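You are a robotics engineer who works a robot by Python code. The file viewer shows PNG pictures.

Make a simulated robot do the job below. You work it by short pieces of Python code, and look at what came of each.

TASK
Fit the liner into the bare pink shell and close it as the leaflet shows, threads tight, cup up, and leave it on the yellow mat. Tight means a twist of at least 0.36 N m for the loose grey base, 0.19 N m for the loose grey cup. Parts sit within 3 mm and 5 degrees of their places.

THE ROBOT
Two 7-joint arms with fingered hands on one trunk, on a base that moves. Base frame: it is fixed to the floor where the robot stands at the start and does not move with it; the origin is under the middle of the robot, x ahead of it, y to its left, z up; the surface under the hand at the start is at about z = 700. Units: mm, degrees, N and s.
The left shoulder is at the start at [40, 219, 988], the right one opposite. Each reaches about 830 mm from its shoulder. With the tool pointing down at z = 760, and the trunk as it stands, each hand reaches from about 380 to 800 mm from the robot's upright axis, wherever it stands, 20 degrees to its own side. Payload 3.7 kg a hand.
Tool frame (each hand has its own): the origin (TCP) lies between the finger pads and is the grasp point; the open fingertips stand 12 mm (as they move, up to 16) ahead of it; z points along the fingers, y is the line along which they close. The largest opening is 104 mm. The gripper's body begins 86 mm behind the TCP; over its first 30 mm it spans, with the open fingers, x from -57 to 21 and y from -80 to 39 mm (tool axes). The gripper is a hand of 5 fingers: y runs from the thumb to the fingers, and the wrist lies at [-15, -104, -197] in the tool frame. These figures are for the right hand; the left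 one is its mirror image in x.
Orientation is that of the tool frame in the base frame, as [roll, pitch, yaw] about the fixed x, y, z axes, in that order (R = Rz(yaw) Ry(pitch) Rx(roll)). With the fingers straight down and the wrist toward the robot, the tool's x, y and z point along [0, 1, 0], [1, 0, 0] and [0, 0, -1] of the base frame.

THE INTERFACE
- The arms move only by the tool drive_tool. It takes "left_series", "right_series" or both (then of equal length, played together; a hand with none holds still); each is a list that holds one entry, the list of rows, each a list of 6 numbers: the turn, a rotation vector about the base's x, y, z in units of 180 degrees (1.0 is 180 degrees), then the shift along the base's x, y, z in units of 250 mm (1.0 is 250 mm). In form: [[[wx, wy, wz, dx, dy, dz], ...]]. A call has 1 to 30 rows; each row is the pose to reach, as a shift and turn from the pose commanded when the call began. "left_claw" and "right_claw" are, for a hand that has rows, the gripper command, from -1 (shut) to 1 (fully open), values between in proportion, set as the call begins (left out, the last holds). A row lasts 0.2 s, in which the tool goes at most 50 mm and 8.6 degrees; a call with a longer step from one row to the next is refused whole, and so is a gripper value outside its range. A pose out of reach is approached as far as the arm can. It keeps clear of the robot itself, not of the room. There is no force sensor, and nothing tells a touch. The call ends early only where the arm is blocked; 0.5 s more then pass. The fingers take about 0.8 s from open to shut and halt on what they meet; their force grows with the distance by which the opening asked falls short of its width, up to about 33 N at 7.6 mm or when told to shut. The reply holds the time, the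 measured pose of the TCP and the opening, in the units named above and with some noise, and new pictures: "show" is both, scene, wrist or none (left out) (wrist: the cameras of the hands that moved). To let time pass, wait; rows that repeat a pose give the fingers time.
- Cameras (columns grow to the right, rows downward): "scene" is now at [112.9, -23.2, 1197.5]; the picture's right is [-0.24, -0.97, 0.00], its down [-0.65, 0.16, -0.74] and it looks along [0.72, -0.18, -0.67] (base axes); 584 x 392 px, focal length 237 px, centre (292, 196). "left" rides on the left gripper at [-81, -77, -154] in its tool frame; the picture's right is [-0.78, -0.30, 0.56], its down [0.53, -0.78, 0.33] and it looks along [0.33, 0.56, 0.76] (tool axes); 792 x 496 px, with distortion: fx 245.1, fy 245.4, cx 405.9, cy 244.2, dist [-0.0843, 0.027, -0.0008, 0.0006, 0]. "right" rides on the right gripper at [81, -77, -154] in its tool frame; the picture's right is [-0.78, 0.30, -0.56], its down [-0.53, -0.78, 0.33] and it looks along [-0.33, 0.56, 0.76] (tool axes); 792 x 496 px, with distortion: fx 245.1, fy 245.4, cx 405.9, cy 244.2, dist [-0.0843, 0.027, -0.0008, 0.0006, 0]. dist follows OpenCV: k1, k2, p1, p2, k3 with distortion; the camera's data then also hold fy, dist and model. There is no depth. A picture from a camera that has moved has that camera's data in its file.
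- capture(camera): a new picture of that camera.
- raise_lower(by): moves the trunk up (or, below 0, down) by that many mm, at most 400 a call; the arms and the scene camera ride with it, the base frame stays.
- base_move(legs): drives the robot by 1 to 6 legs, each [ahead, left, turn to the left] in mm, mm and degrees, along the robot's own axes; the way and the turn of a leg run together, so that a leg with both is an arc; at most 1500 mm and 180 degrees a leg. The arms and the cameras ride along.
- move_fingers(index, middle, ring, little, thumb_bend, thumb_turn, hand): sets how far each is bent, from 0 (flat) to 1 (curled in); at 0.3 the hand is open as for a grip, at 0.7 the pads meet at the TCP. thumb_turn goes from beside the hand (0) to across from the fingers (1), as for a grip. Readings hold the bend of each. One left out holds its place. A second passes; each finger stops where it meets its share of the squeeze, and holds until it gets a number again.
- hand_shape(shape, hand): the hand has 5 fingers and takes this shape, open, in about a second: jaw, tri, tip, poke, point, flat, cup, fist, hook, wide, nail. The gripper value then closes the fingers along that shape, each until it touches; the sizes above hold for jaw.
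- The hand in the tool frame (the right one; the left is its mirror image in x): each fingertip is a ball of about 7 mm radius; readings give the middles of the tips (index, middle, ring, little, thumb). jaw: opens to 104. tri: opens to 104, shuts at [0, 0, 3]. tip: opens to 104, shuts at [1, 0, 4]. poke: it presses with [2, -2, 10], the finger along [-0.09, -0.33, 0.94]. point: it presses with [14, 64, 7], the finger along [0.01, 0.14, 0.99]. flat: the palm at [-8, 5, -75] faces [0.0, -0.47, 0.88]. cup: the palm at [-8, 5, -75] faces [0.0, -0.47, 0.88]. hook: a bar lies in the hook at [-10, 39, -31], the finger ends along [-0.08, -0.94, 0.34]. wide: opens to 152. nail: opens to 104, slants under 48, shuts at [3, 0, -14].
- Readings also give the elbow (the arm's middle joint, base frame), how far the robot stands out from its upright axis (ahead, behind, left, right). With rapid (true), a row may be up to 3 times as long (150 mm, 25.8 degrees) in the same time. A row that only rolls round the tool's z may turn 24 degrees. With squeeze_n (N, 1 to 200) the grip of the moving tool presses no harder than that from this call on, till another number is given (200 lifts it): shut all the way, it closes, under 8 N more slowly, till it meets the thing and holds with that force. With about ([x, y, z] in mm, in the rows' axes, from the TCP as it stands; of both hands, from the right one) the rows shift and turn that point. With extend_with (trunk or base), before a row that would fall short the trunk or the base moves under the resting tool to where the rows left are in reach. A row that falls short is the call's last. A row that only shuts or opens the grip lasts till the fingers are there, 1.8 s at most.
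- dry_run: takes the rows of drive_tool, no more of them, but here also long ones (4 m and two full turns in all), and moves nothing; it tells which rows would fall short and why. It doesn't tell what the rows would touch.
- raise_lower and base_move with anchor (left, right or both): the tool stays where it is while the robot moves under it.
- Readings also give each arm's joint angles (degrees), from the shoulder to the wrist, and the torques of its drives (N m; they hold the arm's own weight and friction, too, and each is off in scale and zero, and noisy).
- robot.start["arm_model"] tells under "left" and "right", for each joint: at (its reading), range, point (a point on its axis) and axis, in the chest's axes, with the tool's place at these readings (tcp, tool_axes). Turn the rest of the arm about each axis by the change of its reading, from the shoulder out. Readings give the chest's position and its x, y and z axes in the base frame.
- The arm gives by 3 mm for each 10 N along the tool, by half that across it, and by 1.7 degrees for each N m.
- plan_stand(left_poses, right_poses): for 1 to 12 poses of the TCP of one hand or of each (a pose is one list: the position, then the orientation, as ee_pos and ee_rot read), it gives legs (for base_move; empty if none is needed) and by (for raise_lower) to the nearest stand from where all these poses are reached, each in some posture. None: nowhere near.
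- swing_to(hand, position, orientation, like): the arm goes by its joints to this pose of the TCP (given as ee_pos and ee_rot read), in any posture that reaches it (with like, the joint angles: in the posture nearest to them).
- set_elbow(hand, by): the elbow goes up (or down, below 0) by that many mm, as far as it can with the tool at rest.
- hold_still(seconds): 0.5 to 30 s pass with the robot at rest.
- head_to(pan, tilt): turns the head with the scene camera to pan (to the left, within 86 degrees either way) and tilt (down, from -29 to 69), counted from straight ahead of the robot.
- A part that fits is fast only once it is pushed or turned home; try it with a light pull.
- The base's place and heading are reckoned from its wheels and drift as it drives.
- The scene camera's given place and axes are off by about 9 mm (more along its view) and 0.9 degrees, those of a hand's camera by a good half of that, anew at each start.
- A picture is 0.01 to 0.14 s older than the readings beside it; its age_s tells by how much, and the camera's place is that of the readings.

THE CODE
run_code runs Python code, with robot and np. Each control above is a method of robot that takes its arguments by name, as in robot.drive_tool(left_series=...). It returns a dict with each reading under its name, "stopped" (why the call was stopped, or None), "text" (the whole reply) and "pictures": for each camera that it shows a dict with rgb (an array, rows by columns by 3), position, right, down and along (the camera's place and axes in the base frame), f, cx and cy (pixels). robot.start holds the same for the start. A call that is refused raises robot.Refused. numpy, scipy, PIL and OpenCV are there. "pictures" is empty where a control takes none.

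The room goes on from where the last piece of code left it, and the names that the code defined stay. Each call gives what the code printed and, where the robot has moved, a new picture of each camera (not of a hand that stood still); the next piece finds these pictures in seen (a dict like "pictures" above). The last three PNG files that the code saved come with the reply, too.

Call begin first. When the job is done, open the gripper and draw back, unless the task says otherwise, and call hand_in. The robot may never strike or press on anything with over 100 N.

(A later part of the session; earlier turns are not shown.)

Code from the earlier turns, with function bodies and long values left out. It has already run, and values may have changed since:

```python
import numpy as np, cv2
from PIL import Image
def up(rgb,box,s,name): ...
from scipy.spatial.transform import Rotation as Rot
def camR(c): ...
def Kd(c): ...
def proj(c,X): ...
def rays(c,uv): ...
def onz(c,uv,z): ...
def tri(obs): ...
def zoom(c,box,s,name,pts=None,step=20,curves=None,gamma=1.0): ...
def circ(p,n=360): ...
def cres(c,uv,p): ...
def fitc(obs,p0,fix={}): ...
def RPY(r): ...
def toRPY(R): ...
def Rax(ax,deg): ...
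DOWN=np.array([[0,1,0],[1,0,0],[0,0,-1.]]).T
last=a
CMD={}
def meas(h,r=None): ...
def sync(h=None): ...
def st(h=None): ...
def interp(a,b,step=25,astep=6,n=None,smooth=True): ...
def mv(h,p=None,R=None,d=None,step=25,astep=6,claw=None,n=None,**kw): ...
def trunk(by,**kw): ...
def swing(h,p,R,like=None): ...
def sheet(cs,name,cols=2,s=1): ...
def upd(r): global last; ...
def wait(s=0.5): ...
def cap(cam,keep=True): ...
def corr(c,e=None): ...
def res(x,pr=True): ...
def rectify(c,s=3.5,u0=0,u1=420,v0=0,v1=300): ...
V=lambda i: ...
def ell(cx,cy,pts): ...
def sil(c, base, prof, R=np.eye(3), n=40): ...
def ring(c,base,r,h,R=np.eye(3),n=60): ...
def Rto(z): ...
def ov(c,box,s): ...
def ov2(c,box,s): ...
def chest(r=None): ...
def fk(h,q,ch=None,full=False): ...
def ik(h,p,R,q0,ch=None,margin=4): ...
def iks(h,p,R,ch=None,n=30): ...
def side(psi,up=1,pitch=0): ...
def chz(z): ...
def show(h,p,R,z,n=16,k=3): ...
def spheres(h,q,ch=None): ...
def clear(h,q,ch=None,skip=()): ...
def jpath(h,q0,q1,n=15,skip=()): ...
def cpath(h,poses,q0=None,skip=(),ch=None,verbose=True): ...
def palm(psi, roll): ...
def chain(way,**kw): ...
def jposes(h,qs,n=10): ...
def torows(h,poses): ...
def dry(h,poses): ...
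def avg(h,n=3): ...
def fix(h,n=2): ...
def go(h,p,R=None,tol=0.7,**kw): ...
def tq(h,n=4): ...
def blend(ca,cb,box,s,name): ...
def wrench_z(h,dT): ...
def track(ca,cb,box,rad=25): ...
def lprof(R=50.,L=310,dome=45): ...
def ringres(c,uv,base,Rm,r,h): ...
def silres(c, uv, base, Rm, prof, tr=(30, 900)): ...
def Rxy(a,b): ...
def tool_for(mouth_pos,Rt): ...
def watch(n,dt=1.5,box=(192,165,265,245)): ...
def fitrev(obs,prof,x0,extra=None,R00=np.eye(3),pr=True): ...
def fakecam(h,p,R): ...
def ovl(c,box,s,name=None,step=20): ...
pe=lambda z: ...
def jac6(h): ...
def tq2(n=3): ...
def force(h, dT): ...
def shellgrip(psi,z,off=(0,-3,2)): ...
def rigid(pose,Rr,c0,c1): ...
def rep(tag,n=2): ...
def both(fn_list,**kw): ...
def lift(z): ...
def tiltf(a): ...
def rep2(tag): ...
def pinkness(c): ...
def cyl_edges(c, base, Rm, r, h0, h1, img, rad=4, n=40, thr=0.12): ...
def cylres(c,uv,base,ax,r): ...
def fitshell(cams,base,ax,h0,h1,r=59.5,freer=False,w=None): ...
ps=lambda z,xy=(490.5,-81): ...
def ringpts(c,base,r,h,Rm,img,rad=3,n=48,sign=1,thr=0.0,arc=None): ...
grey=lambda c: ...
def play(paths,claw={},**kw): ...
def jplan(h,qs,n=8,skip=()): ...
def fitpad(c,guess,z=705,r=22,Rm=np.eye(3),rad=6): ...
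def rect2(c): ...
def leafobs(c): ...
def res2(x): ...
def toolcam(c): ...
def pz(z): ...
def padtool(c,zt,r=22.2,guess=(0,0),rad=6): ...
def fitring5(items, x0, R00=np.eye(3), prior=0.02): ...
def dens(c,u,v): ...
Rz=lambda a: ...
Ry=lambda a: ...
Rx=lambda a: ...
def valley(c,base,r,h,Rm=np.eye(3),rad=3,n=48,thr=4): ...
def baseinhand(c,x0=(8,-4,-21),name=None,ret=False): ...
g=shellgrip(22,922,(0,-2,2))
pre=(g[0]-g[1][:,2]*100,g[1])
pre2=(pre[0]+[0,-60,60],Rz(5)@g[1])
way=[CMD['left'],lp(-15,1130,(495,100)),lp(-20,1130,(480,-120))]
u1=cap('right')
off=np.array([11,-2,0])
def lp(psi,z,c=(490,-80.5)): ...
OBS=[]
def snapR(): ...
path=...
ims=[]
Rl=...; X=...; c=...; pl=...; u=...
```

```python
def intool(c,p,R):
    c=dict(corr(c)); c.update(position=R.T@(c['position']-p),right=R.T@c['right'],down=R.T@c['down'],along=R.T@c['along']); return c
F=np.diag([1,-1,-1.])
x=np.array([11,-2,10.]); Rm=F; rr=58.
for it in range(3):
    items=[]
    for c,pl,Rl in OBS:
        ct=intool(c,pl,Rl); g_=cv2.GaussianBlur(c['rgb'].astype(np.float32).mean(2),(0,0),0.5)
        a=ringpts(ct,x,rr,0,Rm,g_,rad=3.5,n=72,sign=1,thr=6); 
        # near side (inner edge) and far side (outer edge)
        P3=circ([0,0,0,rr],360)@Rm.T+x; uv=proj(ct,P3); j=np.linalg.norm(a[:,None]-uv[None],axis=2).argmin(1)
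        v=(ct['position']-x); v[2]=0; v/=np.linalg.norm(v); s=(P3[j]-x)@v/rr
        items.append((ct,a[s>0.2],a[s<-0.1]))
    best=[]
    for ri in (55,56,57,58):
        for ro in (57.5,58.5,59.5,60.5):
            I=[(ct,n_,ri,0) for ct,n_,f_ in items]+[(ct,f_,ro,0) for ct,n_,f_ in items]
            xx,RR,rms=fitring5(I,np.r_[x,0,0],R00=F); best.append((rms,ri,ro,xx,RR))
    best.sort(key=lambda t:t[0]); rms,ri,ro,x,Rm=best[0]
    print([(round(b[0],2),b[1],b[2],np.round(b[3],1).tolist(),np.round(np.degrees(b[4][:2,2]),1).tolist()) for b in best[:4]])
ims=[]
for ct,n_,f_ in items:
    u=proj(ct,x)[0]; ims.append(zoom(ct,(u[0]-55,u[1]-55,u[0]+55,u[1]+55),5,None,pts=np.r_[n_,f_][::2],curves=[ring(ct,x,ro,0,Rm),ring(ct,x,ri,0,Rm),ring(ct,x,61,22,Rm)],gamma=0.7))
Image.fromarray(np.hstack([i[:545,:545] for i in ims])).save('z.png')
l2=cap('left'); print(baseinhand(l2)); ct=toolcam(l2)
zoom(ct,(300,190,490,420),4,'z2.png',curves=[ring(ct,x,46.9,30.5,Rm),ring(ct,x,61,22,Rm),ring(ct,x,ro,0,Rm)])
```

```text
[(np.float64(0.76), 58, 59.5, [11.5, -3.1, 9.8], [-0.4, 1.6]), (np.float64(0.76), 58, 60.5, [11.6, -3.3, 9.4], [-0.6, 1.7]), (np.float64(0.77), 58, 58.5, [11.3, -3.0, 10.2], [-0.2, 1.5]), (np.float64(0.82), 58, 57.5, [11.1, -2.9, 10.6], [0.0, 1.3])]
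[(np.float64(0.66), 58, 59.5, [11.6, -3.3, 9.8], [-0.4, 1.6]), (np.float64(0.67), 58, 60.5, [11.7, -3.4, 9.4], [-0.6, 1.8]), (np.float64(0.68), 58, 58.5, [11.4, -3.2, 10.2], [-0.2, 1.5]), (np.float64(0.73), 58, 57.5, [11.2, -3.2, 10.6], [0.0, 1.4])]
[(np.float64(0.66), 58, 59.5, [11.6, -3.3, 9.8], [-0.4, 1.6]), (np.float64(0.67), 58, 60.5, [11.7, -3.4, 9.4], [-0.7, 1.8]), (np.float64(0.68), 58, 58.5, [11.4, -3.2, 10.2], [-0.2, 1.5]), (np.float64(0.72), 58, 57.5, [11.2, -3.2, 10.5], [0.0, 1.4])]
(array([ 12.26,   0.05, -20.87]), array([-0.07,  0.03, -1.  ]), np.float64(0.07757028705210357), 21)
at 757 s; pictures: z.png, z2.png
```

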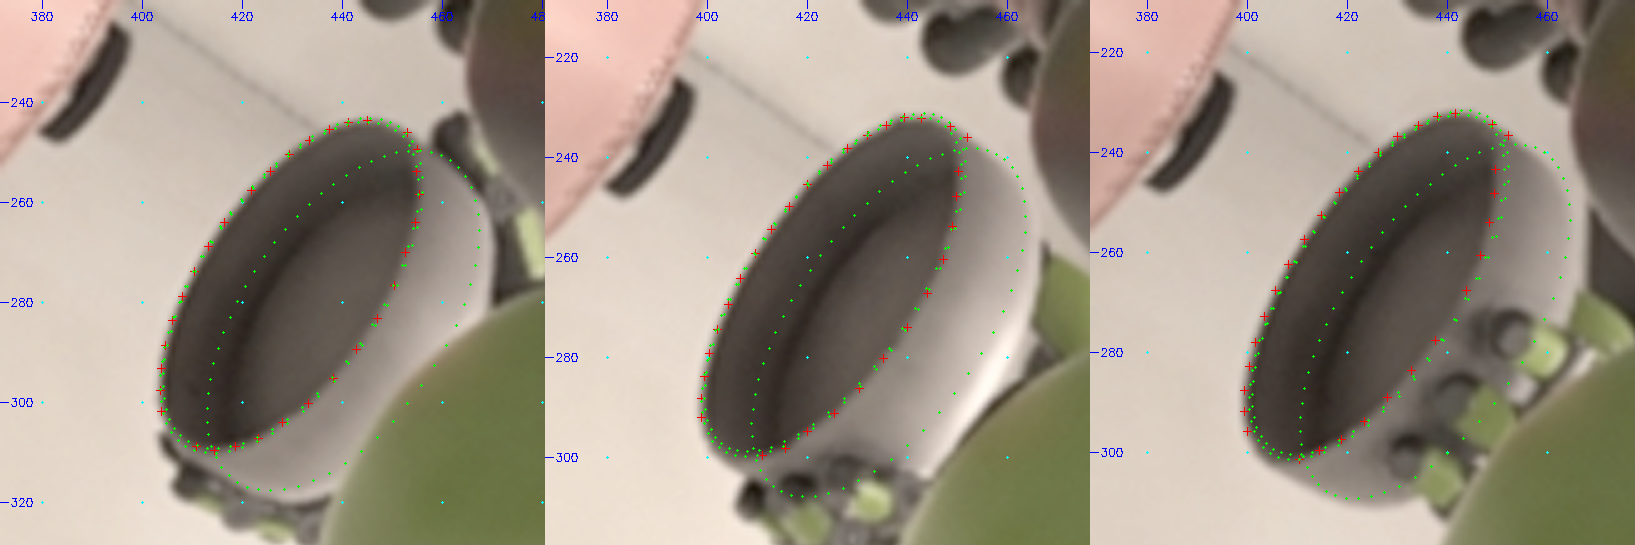

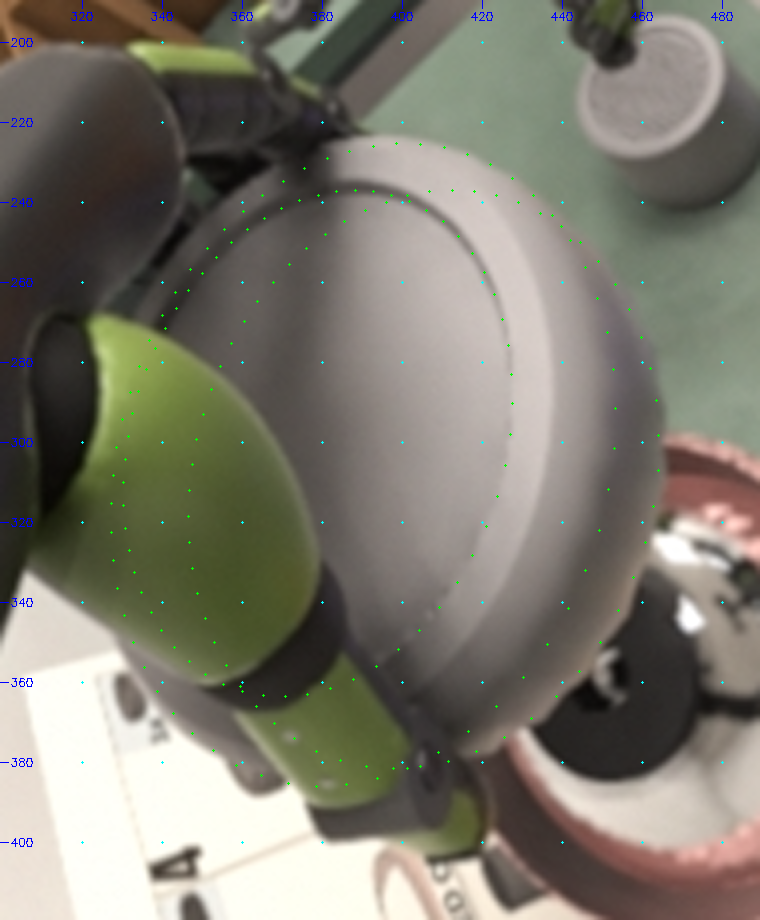

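```python
XB=x.copy(); RB=Rm.copy()
# measure shell rim from the left camera picture l2
def rimfit(cams,x0=(489.5,-80.5,1022),name=None,arc=None):
    x=np.array(x0,float); Rm=np.eye(3)
    return x
tgt=lp(-30,1120,(480,-60)); path=interp(CMD['left'],tgt,step=15,astep=7); cpath('left',path); play({'left':path})
path=chain([CMD['right'],pre2,pre],step=20); cpath('right',path); play({'right':path}); wait(0.5); st()
r1=cap('right'); l3=cap('left'); s3=cap('scene')
zoom(corr(r1),(150,0,550,350),3,'z.png',curves=[ring(corr(r1),(489.5,-80.5,0),r_,h_) for r_,h_ in ((57.5,1022),(59.7,980),(59.7,920),(59.7,850))])
```

```text
left end q [114.  14. -87.  92.  85. -73.  52.] margin (22, 2) ikerr 0.001 {'shell': (68, 'thumb')}
right end q [ 27.  72. -69. 128.  53.  19. -93.] margin (15, 4) ikerr 0.0 {'shell': (60, 'thumb'), 'cup': (49, 'cam')}
left pos [ 476.2  -71.2 1119.6] rpy [-179.9   -0.1   60.1] w 117.6 err [-0.03 -0.67 -0.4 ] [0.14 0.04 0.1 ] 
   q [113.2, 13.6, -86.0, 92.1, 84.2, -74.8, 52.6] tq [13.25, 2.02, 6.83, -1.03, -0.58, 0.88, -0.04] bend [0.31, 0.29, 0.31, 0.11, 0.0, 1.0] elbow [325.7, 275.7, 1268.2]
right pos [ 396.2 -117.8  922.8] rpy [113.6  89.9 135.7] w 151.8 err [ 1.22 -0.84  0.8 ] [0.07 0.07 0.1 ] 
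   q [25.3, 72.3, -67.4, 128.8, 52.1, 18.9, -92.2] tq [6.51, 9.39, 3.11, 4.0, 0.14, 1.33, 0.14] bend [0.14, 0.16, 0.13, 0.0, 0.0, 1.0] elbow [100.0, -516.6, 1044.4]
at 764 s; pictures: scene, right, left, z.png
```

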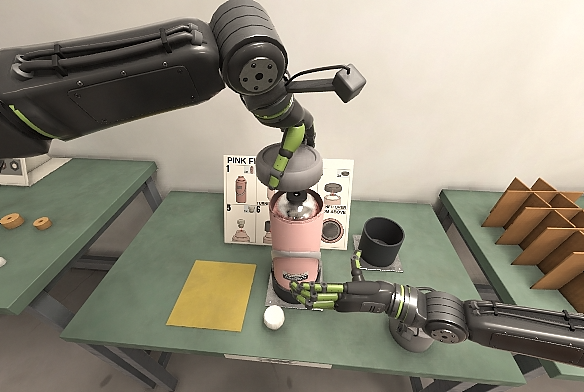

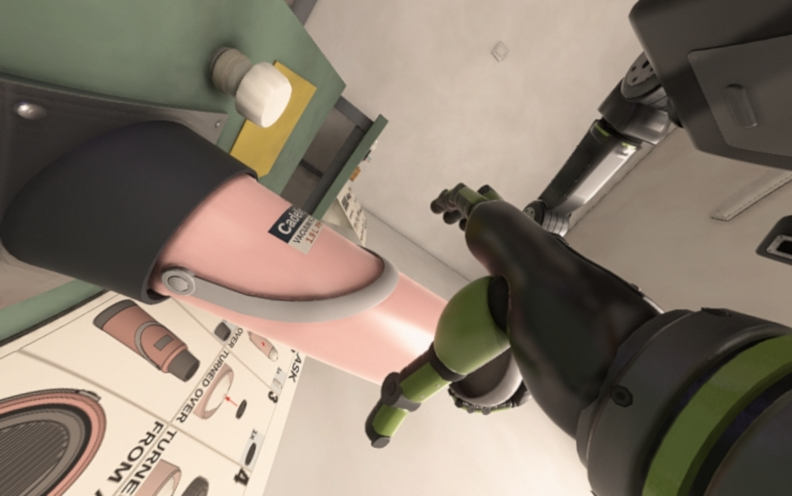

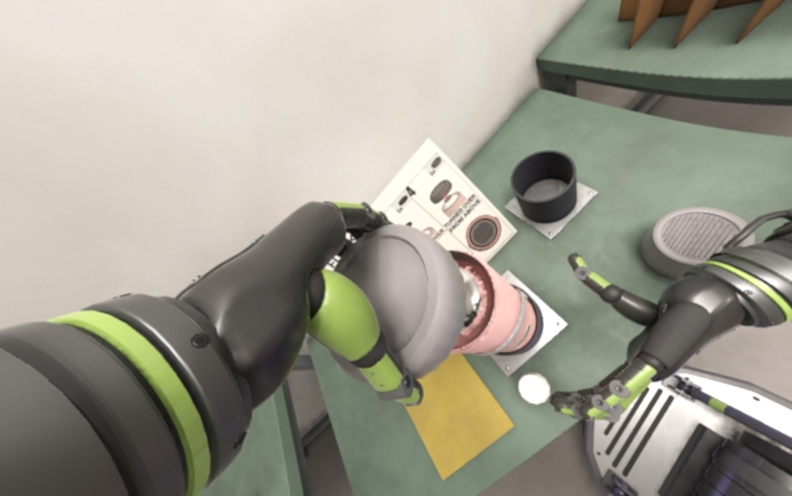

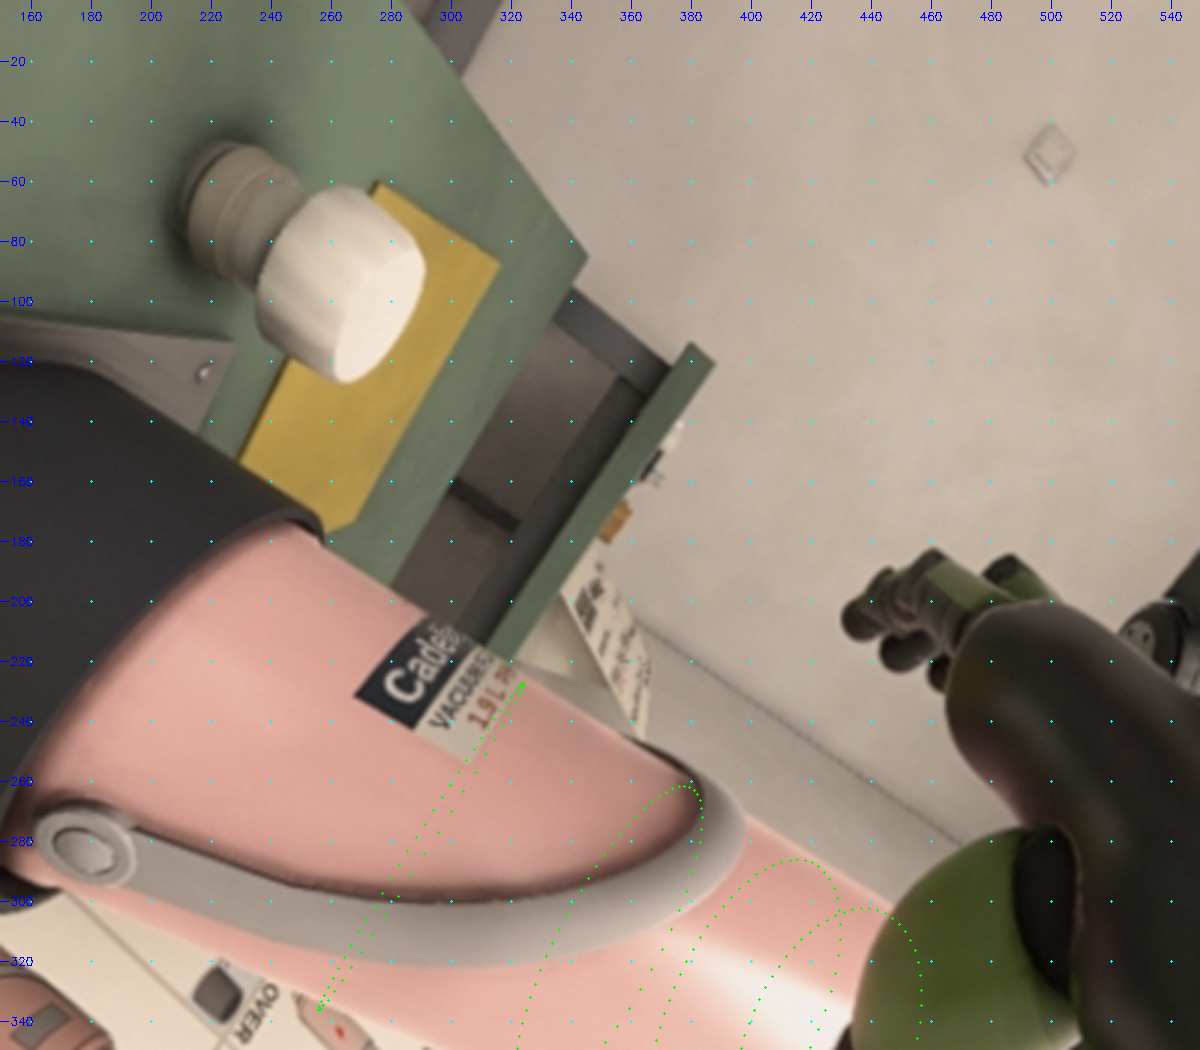

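```python
b_,a_,E=fitshell([corr(r1),corr(l3)],(489.5,-80.5,1022),(0,0,1),-170,-10,r=59.7)
mid=(g[0]-g[1][:,2]*60,g[1]); go('right',*mid); Tr0=tq('right',2)
mv('right',g[0]-g[1][:,2]*4,g[1],step=8); Tr1=tq('right',2); st('right'); print(last['right_fingertips'])
r2=cap('right'); l4=cap('left'); s4=cap('scene')
b_,a_,E=fitshell([corr(r2),corr(l4)],(489.5,-80.5,1022),(0,0,1),-170,-10,r=59.7)
print(track(l3,l4,(465,255,495,330),8),track(s3,s4,(272,195,322,235),5))
```

```text
shell fit [ 488.89  -78.38 1022.  ] [0.01 0.   1.  ] r 59.7 [('right', 50, 0.85), ('left', 74, 0.31)]
right pos [483.5 -79.6 920.9] rpy [113.6  89.9 135.7] w 151.8 err [-0.49  1.39 -1.1 ] [0.07 0.07 0.1 ] 
   q [40.7, 58.0, -72.2, 115.1, 46.2, 12.1, -79.9] tq [9.75, 5.34, 4.17, 3.62, 0.22, 1.24, 0.1] bend [0.14, 0.16, 0.13, 0.0, 0.0, 1.0] elbow [168.6, -476.5, 1009.0]
[[6.1, 81.5, -13.4], [-10.7, 83.0, -12.8], [-27.5, 84.1, -16.7], [-46.4, 78.5, -37.7], [1.6, -83.4, -13.8]]
shell fit [ 488.21  -78.92 1022.  ] [-0.   -0.01  1.  ] r 59.7 [('right', 23, 0.53), ('left', 67, 0.27)]
[0.04 0.01 1.  ] [0.16 0.07 0.99]
at 772 s; pictures: scene, right
```

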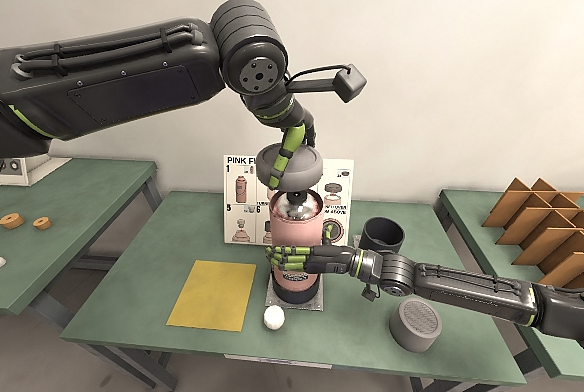

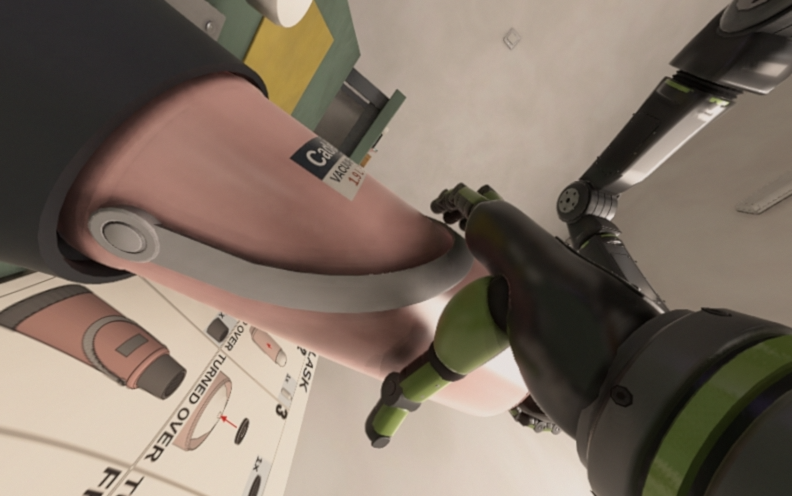

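```python
SC=np.array([489.0,-79.5,0]); g=shellgrip(22,922,(0,-2,2))
fix('right'); mv('right',*g,n=2,claw=0.8); wait(0.5); print(meas('right')[0]-g[0],last['right_width'],last['right_fingertips'])
Tr1=tq('right',2); l5=cap('left'); print(track(l3,l5,(465,255,495,330),8))
mv('right',n=1,claw=-1,squeeze_n=7); wait(1); print(last['right_width'],last['right_fingertips'],last['right_bend'])
l6=cap('left'); print(track(l3,l6,(465,255,495,330),8), force('right',tq('right',2)-Tr1))
mv('right',d=-g[1][:,2]*3,n=2,claw=-1,squeeze_n=200); wait(1); print(last['right_width'],last['right_fingertips'],last['right_bend'])
upd(robot.move_fingers(hand='right',little=last['right_bend'][3]-0.03)); print(last['right_width'],last['right_fingertips'],last['right_bend'])
l7=cap('left'); s7=cap('scene'); r7=cap('right'); print(track(l3,l7,(465,255,495,330),8),track(s3,s7,(272,195,322,235),5), force('right',tq('right',2)-Tr1))
b_,a_,E=fitshell([corr(r7),corr(l7)],(489.5,-80.5,1022),(0,0,1),-170,-10,r=59.7)
```

```text
[-1.3  -0.31 -0.6 ] 136.7 [[6.4, 73.2, -8.3], [-10.9, 74.7, -6.0], [-27.9, 71.6, -7.4], [-42.7, 68.0, -27.4], [0.0, -73.0, -6.2]]
[-0.03 -0.07  0.97]
114.3 [[6.2, 65.7, -1.2], [-10.1, 61.1, 2.9], [-27.7, 62.3, -1.2], [-43.3, 58.1, -18.9], [-0.3, -67.3, -1.4]] [0.26, 0.29, 0.29, 0.29, 0.11, 0.97]
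[-2.06 -3.23  0.94] [ 2.3   1.52 -1.16]
109.7 [[5.9, 65.6, -0.9], [-11.3, 62.4, 2.4], [-27.7, 62.3, -1.2], [-43.3, 57.3, -19.0], [0.4, -64.6, -0.1]] [0.27, 0.28, 0.29, 0.31, 0.36, 0.97]
114.5 [[5.9, 65.6, -0.9], [-11.3, 62.4, 2.4], [-27.7, 61.0, -0.9], [-44.5, 62.4, -23.4], [-0.3, -63.4, 0.2]] [0.26, 0.28, 0.29, 0.23, 0.35, 0.97]
[-3.24 -1.66  0.95] [-0.27 -1.18  0.97] [ 0.05  1.16 -1.28]
shell fit [ 489.09  -76.16 1021.99] [-0.    0.04  1.  ] r 59.7 [('right', 13, 0.44), ('left', 62, 0.34)]
at 782 s; pictures: scene, right
```

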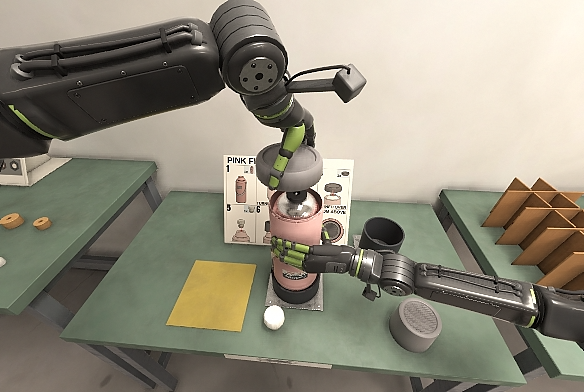

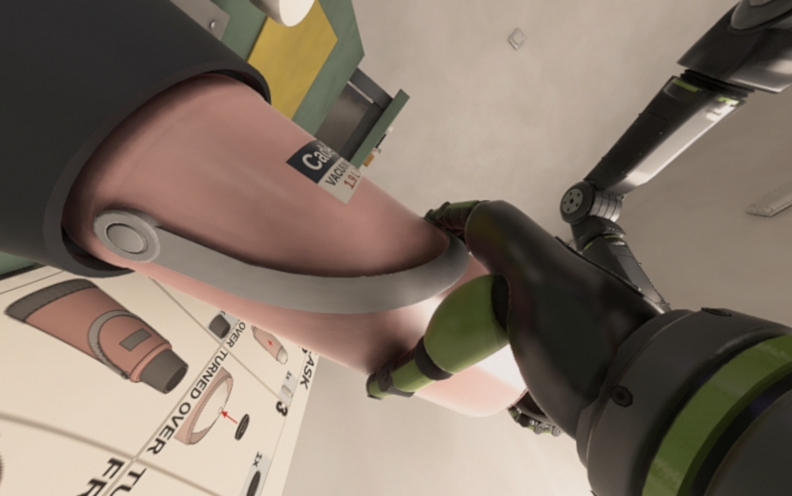

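```python
vs=[lp(-110,1095,(540,-150)),lp(-20,1095,(530,10))]
for v in vs: print(proj(fakecam('left',*v),[490,-78,1022]))
LV=[]
for v in vs:
    path=interp(CMD['left'],v,step=15,astep=6); cpath('left',path); play({'left':path}); pl,Rl=avg('left',2); c=cap('left'); LV.append(c)
s8=cap('scene')
ims=[]
for c in LV:
    c=corr(c); u=proj(c,[490,-78,1022])[0]; ims.append(zoom(c,(u[0]-90,u[1]-90,u[0]+90,u[1]+90),4.5,None,curves=[ring(c,(490,-77,0),57.5,1022)]))
Image.fromarray(np.hstack([i[:800,:800] for i in ims])).save('z.png')
```

```text
[[532.76 327.28]]
[[531.68 268.07]]
left end q [103. -17. -75.  21. 118. -90. -67.] margin (6, 2) ikerr 0.054 {'shell': (51, 'thumb')}
WARNING left off by 3.5 4.0 ['left hand out of reach, approached as far as the arm can: row 16 (row 16: joint 2 at its end (1 is at the shoulder); short by 5.0 mm and 4.0 degrees)']
left end q [ 130.   17. -116.   91.   99.  -54.   53.] margin (4, 2) ikerr 0.084 {'shell': (50, 'thumb')}
WARNING left off by 4.4 4.0 []
at 792 s; pictures: scene, left, z.png
```

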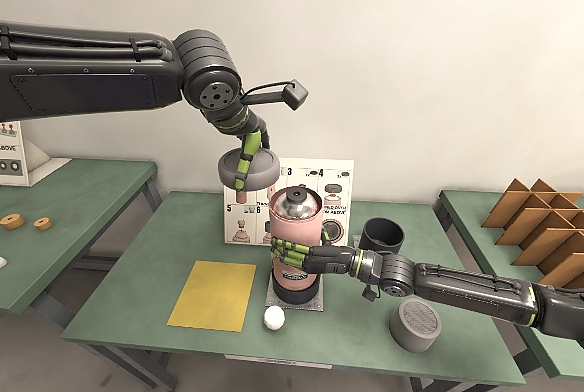

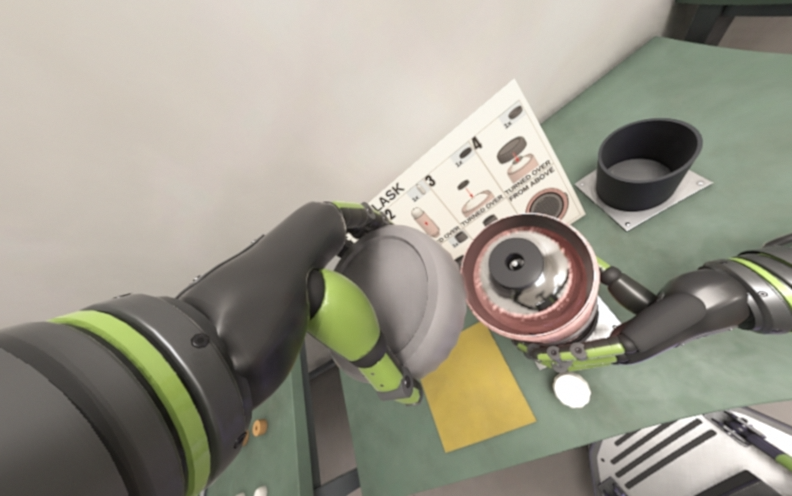

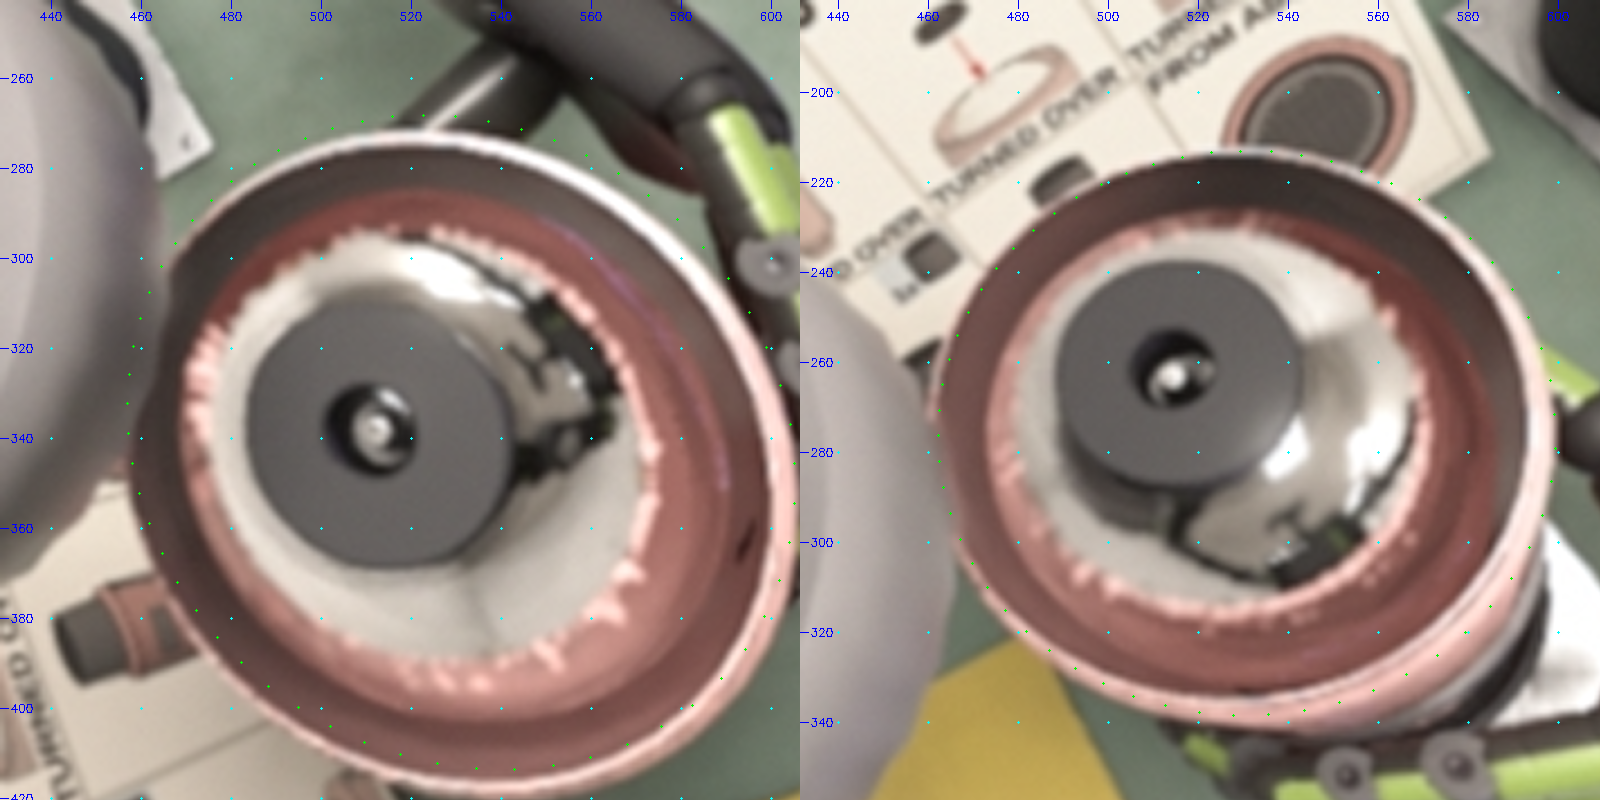

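```python
fix('left',3)
def shellrim(cams,x0,r=55.5,sign=1,thr=8,name=None):
    x=np.array(x0,float); Rm=np.eye(3)
    for it in range(3):
        items=[]
        for c in cams:
            g_=cv2.GaussianBlur(c['rgb'].astype(np.float32).mean(2),(0,0),0.5)
            a=ringpts(c,x,r,0,Rm,g_,rad=(5,2.5,2)[it],n=72,sign=sign,thr=thr); items.append((c,a,r,0))
        x,Rm,rms=fitring5(items,np.r_[x,0,0])
    if name:
        ims=[]
        for c,a,_,_ in items:
            u=proj(c,x)[0]; ims.append(zoom(c,(u[0]-90,u[1]-90,u[0]+90,u[1]+90),4.5,None,pts=a,curves=[ring(c,x,r,0,Rm),ring(c,x,20,19.5,Rm)]))
        Image.fromarray(np.hstack([i[:800,:800] for i in ims])).save(name)
    return x,np.degrees(Rm[:2,2]),rms,[len(i[1]) for i in items]
C=[corr(c) for c in LV]
for c in C: print(shellrim([c],(490,-77,1022)))
print(shellrim(C,(490,-77,1022),name='z.png'))
b_,a_,E=fitshell([corr(r7),corr(s8)]+C,(490,-77,1022),(0,0,1),-220,-10,r=59.7)
```

```text
(array([ 493.94,  -75.21, 1022.39]), array([-0.93,  0.79]), np.float64(0.3261041481722258), [66])
(array([ 492.06,  -76.21, 1023.19]), array([-0.52, -0.36]), np.float64(0.16927718920708124), [67])
(array([ 492.73,  -75.61, 1021.04]), array([-4.04,  1.01]), np.float64(0.835954093149385), [63, 67])
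code67:7: RuntimeWarning: invalid value encountered in arccos
  out=[]; cc=Rm.T@(c['position']-base); a0=np.arctan2(cc[1],cc[0]); da=np.arccos(r/np.hypot(cc[0],cc[1]))
shell fit [ 489.04  -76.46 1022.  ] [-0.02 -0.    1.  ] r 59.7 [('right', 27, 0.4), ('scene', 44, 1.18), ('left', 68, 0.3)]
at 793 s; pictures: scene, z.png
```

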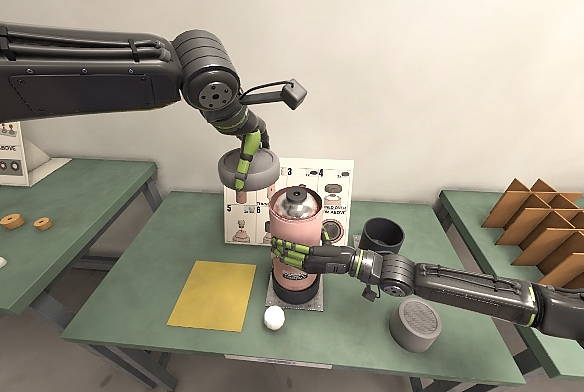

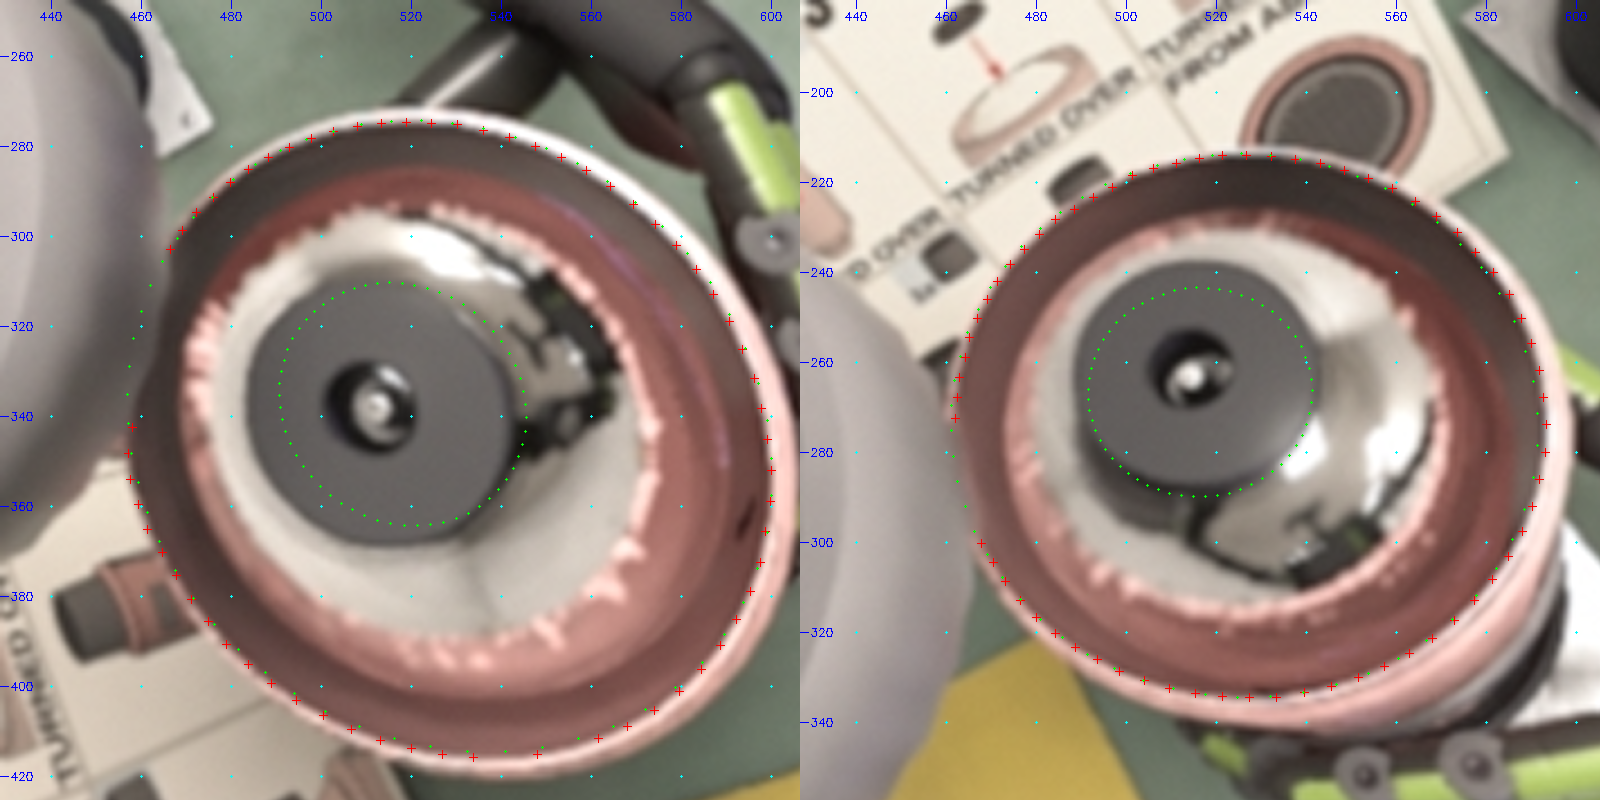

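```python
for c in C:
    x_,t_,rms,n_=shellrim([c],(492,-76,1022))
    # pad top circle, hand-picked start then edge fit
    best=[]
    for hz in (18,19.5,21):
        xp=np.array([x_[0],x_[1],x_[2]+hz]); 
        g_=cv2.GaussianBlur(c['rgb'].astype(np.float32).mean(2),(0,0),0.5)
        v=c['position']-xp; a0=np.degrees(np.arctan2(v[1],v[0]))
        rp=20.
        for it in range(3):
            a=ringpts(c,xp,rp,0,np.eye(3),g_,rad=(6,3,2)[it],n=48,sign=1,thr=8,arc=lambda d:abs((d-a0+180)%360-180)>70)
            p_,rms=fitc([(c,a)],np.r_[xp,rp],fix={2:xp[2]}); xp=p_[:3]; rp=p_[3]
        print(np.round(x_,1),hz,np.round(p_,1),round(rms,2),len(a))
tip=tri([(C[0],(512,338)),(C[1],(514.5,263.5))]); print(tip)
```

```text
[ 493.9  -75.2 1022.4] 18 [ 495.3  -76.8 1040.4   22.8] 0.34 26
[ 493.9  -75.2 1022.4] 19.5 [ 495.1  -76.6 1041.9   22.7] 0.35 26
[ 493.9  -75.2 1022.4] 21 [ 494.9  -76.4 1043.4   22.5] 0.34 26
[ 492.1  -76.2 1023.2] 18 [ 494.6  -77.1 1041.2   22.5] 0.25 26
[ 492.1  -76.2 1023.2] 19.5 [ 494.1  -77.  1042.7   22.3] 0.25 26
[ 492.1  -76.2 1023.2] 21 [ 493.6  -76.9 1044.2   22.2] 0.25 26
(array([ 495.54,  -77.22, 1035.02]), [array([0.4, 0.2]), array([ 0.1, -0.4])])
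at 793 s; pictures: none, as the robot has not moved
```

```python
l8=cap('left'); Tr2=tq('right',2)
Rr=Rto(np.array([-3,-3.2,282.])/np.linalg.norm([-3,-3.2,282.])); piv=np.array([490,-80,740.])
print(Rr@np.array([0,0,282.]))
tg=rigid(CMD['right'],Rr,piv,piv); mv('right',*tg,n=4); wait(0.5); print(force('right',tq('right',2)-Tr2), force('right',tq('right',2)-Tr1)); print(last['right_fingertips'])
def rimpad(c,x0=(490,-79,1022),name=None):
    c=corr(c); x_,t_,rms,n_=shellrim([c],x0)
    xp=x_+[0,0,19.5]; g_=cv2.GaussianBlur(c['rgb'].astype(np.float32).mean(2),(0,0),0.5)
    v=c['position']-xp; a0=np.degrees(np.arctan2(v[1],v[0]))
    for it in range(3):
        a=ringpts(c,xp,22.3,0,np.eye(3),g_,rad=(5,3,2)[it],n=48,sign=1,thr=8,arc=lambda d:abs((d-a0+180)%360-180)>70)
        p_,r2=fitc([(c,a)],np.r_[xp,22.3],fix={2:xp[2],3:22.3}); xp=p_[:3]
    print('rim',np.round(x_,1),np.round(t_,1),round(rms,2),'pad off',np.round(xp-x_,1),round(r2,2))
    if name:
        u=proj(c,x_)[0]; zoom(c,(u[0]-90,u[1]-90,u[0]+90,u[1]+90),4.5,name,pts=a,curves=[ring(c,x_,55.5,0),ring(c,x_,22.3,19.5)])
    return x_
rimpad(l8,(492,-76,1022))
XS=[]
for i in range(3): wait(0.5); l9=cap('left'); XS.append(rimpad(l9,name='z.png'))
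print(np.mean(XS,0))
```

```text
[ -3.    -3.2  281.97]
[-1.64 -2.11 -1.48] [-1.96 -3.53 -2.17]
[[4.9, 66.6, -1.1], [-11.3, 62.4, 2.4], [-27.7, 61.0, -0.9], [-44.5, 62.4, -23.4], [-0.3, -63.4, 0.2]]
rim [ 492.6  -77.4 1021.5] [-0.7 -0.5] 0.18 pad off [ 2.1 -0.8 19.5] 0.27
rim [ 491.2  -79.8 1021.9] [-0.9 -0.8] 0.27 pad off [ 2.1 -0.9 19.5] 0.33
rim [ 491.2  -79.8 1021.9] [-0.9 -0.8] 0.27 pad off [ 2.1 -0.9 19.5] 0.34
rim [ 491.2  -79.8 1021.8] [-0.9 -0.6] 0.26 pad off [ 2.2 -1.  19.5] 0.36
[ 491.2   -79.79 1021.85]
at 799 s; pictures: scene, z.png
```

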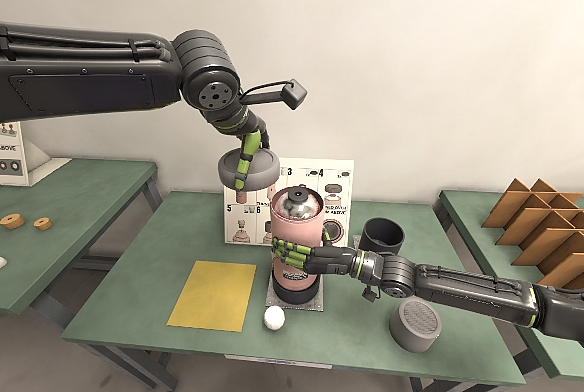

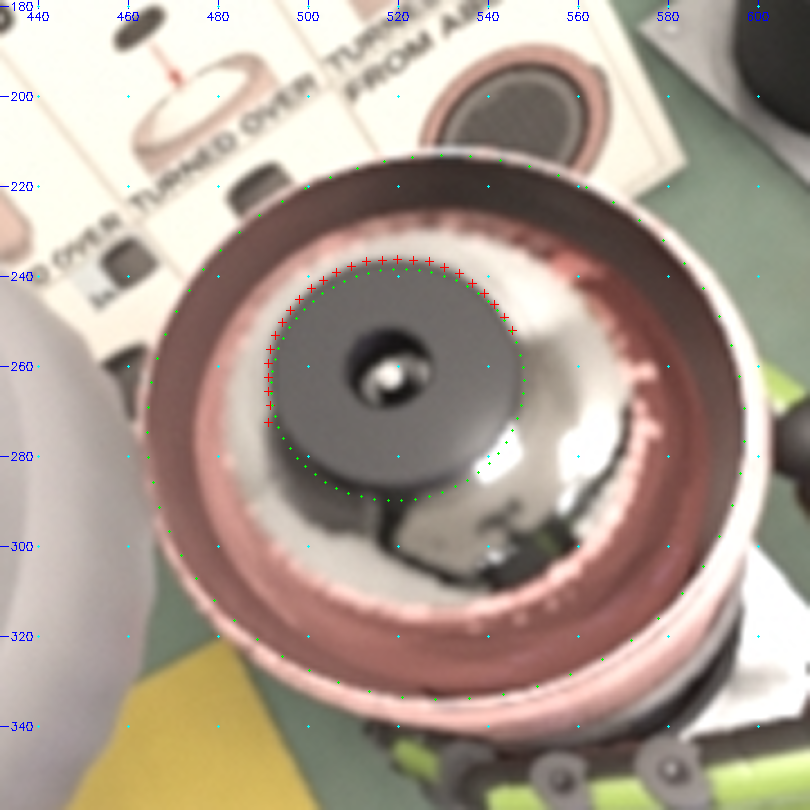

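```python
XB=np.array([11.5,-3.0,9.6]); aB=np.array([-0.007,0.026,-1]); aB/=np.linalg.norm(aB)
def minrot(a,b):
    v=np.cross(a,b); s=np.linalg.norm(v)
    return np.eye(3) if s<1e-9 else Rot.from_rotvec(v/s*np.arctan2(s,a@b)).as_matrix()
RC=np.array([491.6,-79.5])
def bpose(psi,z,c=None):
    c=RC if c is None else c
    R=Rz(psi)@DOWN@minrot(aB,np.array([0,0,-1.])); return np.array([c[0],c[1],z])-R@XB,R
way=[CMD['left'],bpose(15,1075)]
cpath('left',chain(way+[bpose(15,1020)]),skip=('shell',))
play({'left':interp(*way,step=12,astep=5)}); go('left',*bpose(15,1060)); 
mv('left',*bpose(15,1030),step=5); go('left',*bpose(15,1030)); st('left'); print(last['left_fingertips'])
l10=cap('left'); s10=cap('scene'); r10=cap('right')
c=corr(s10); u=proj(c,[491,-79,1025])[0]
zoom(c,(u[0]-50,u[1]-45,u[0]+50,u[1]+45),10,'z.png',curves=[ring(c,(*RC,0),57.5,1022),ring(c,(*RC,0),59.5,1030)])
c=corr(l10); zoom(c,(320,200,540,420),4,'z2.png',curves=[ring(c,(*RC,0),57.5,1022),ring(c,(*RC,0),59.5,1030)])
c=corr(r10); zoom(c,(420,330,600,470),6,'z3.png',curves=[ring(c,(*RC,0),57.5,1022),ring(c,(*RC,0),59.5,1030)],gamma=0.8)
```

```text
left end q [ 125.   -7. -115.   84.   90.  -74.  104.] margin (16, 2) ikerr 0.0 {'shell': (90, 'wrist')}
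left pos [ 497.6  -90.1 1039.3] rpy [178.5   0.4 104.8] w 117.2 err [0.   0.   0.05] [-0. -0.  0.] 
   q [108.9, -2.2, -94.6, 84.3, 71.3, -93.0, 99.8] tq [13.62, 2.9, 6.17, 0.31, -0.76, 0.17, -0.07] bend [0.31, 0.29, 0.31, 0.11, 0.0, 1.0] elbow [340.4, 187.2, 1245.7]
[[-8.8, 60.5, 0.4], [12.8, 62.2, 0.5], [35.7, 57.5, -1.2], [44.9, 70.9, -30.6], [14.3, -69.2, -5.4]]
at 809 s; pictures: scene, left, z.png, z2.png, z3.png
```

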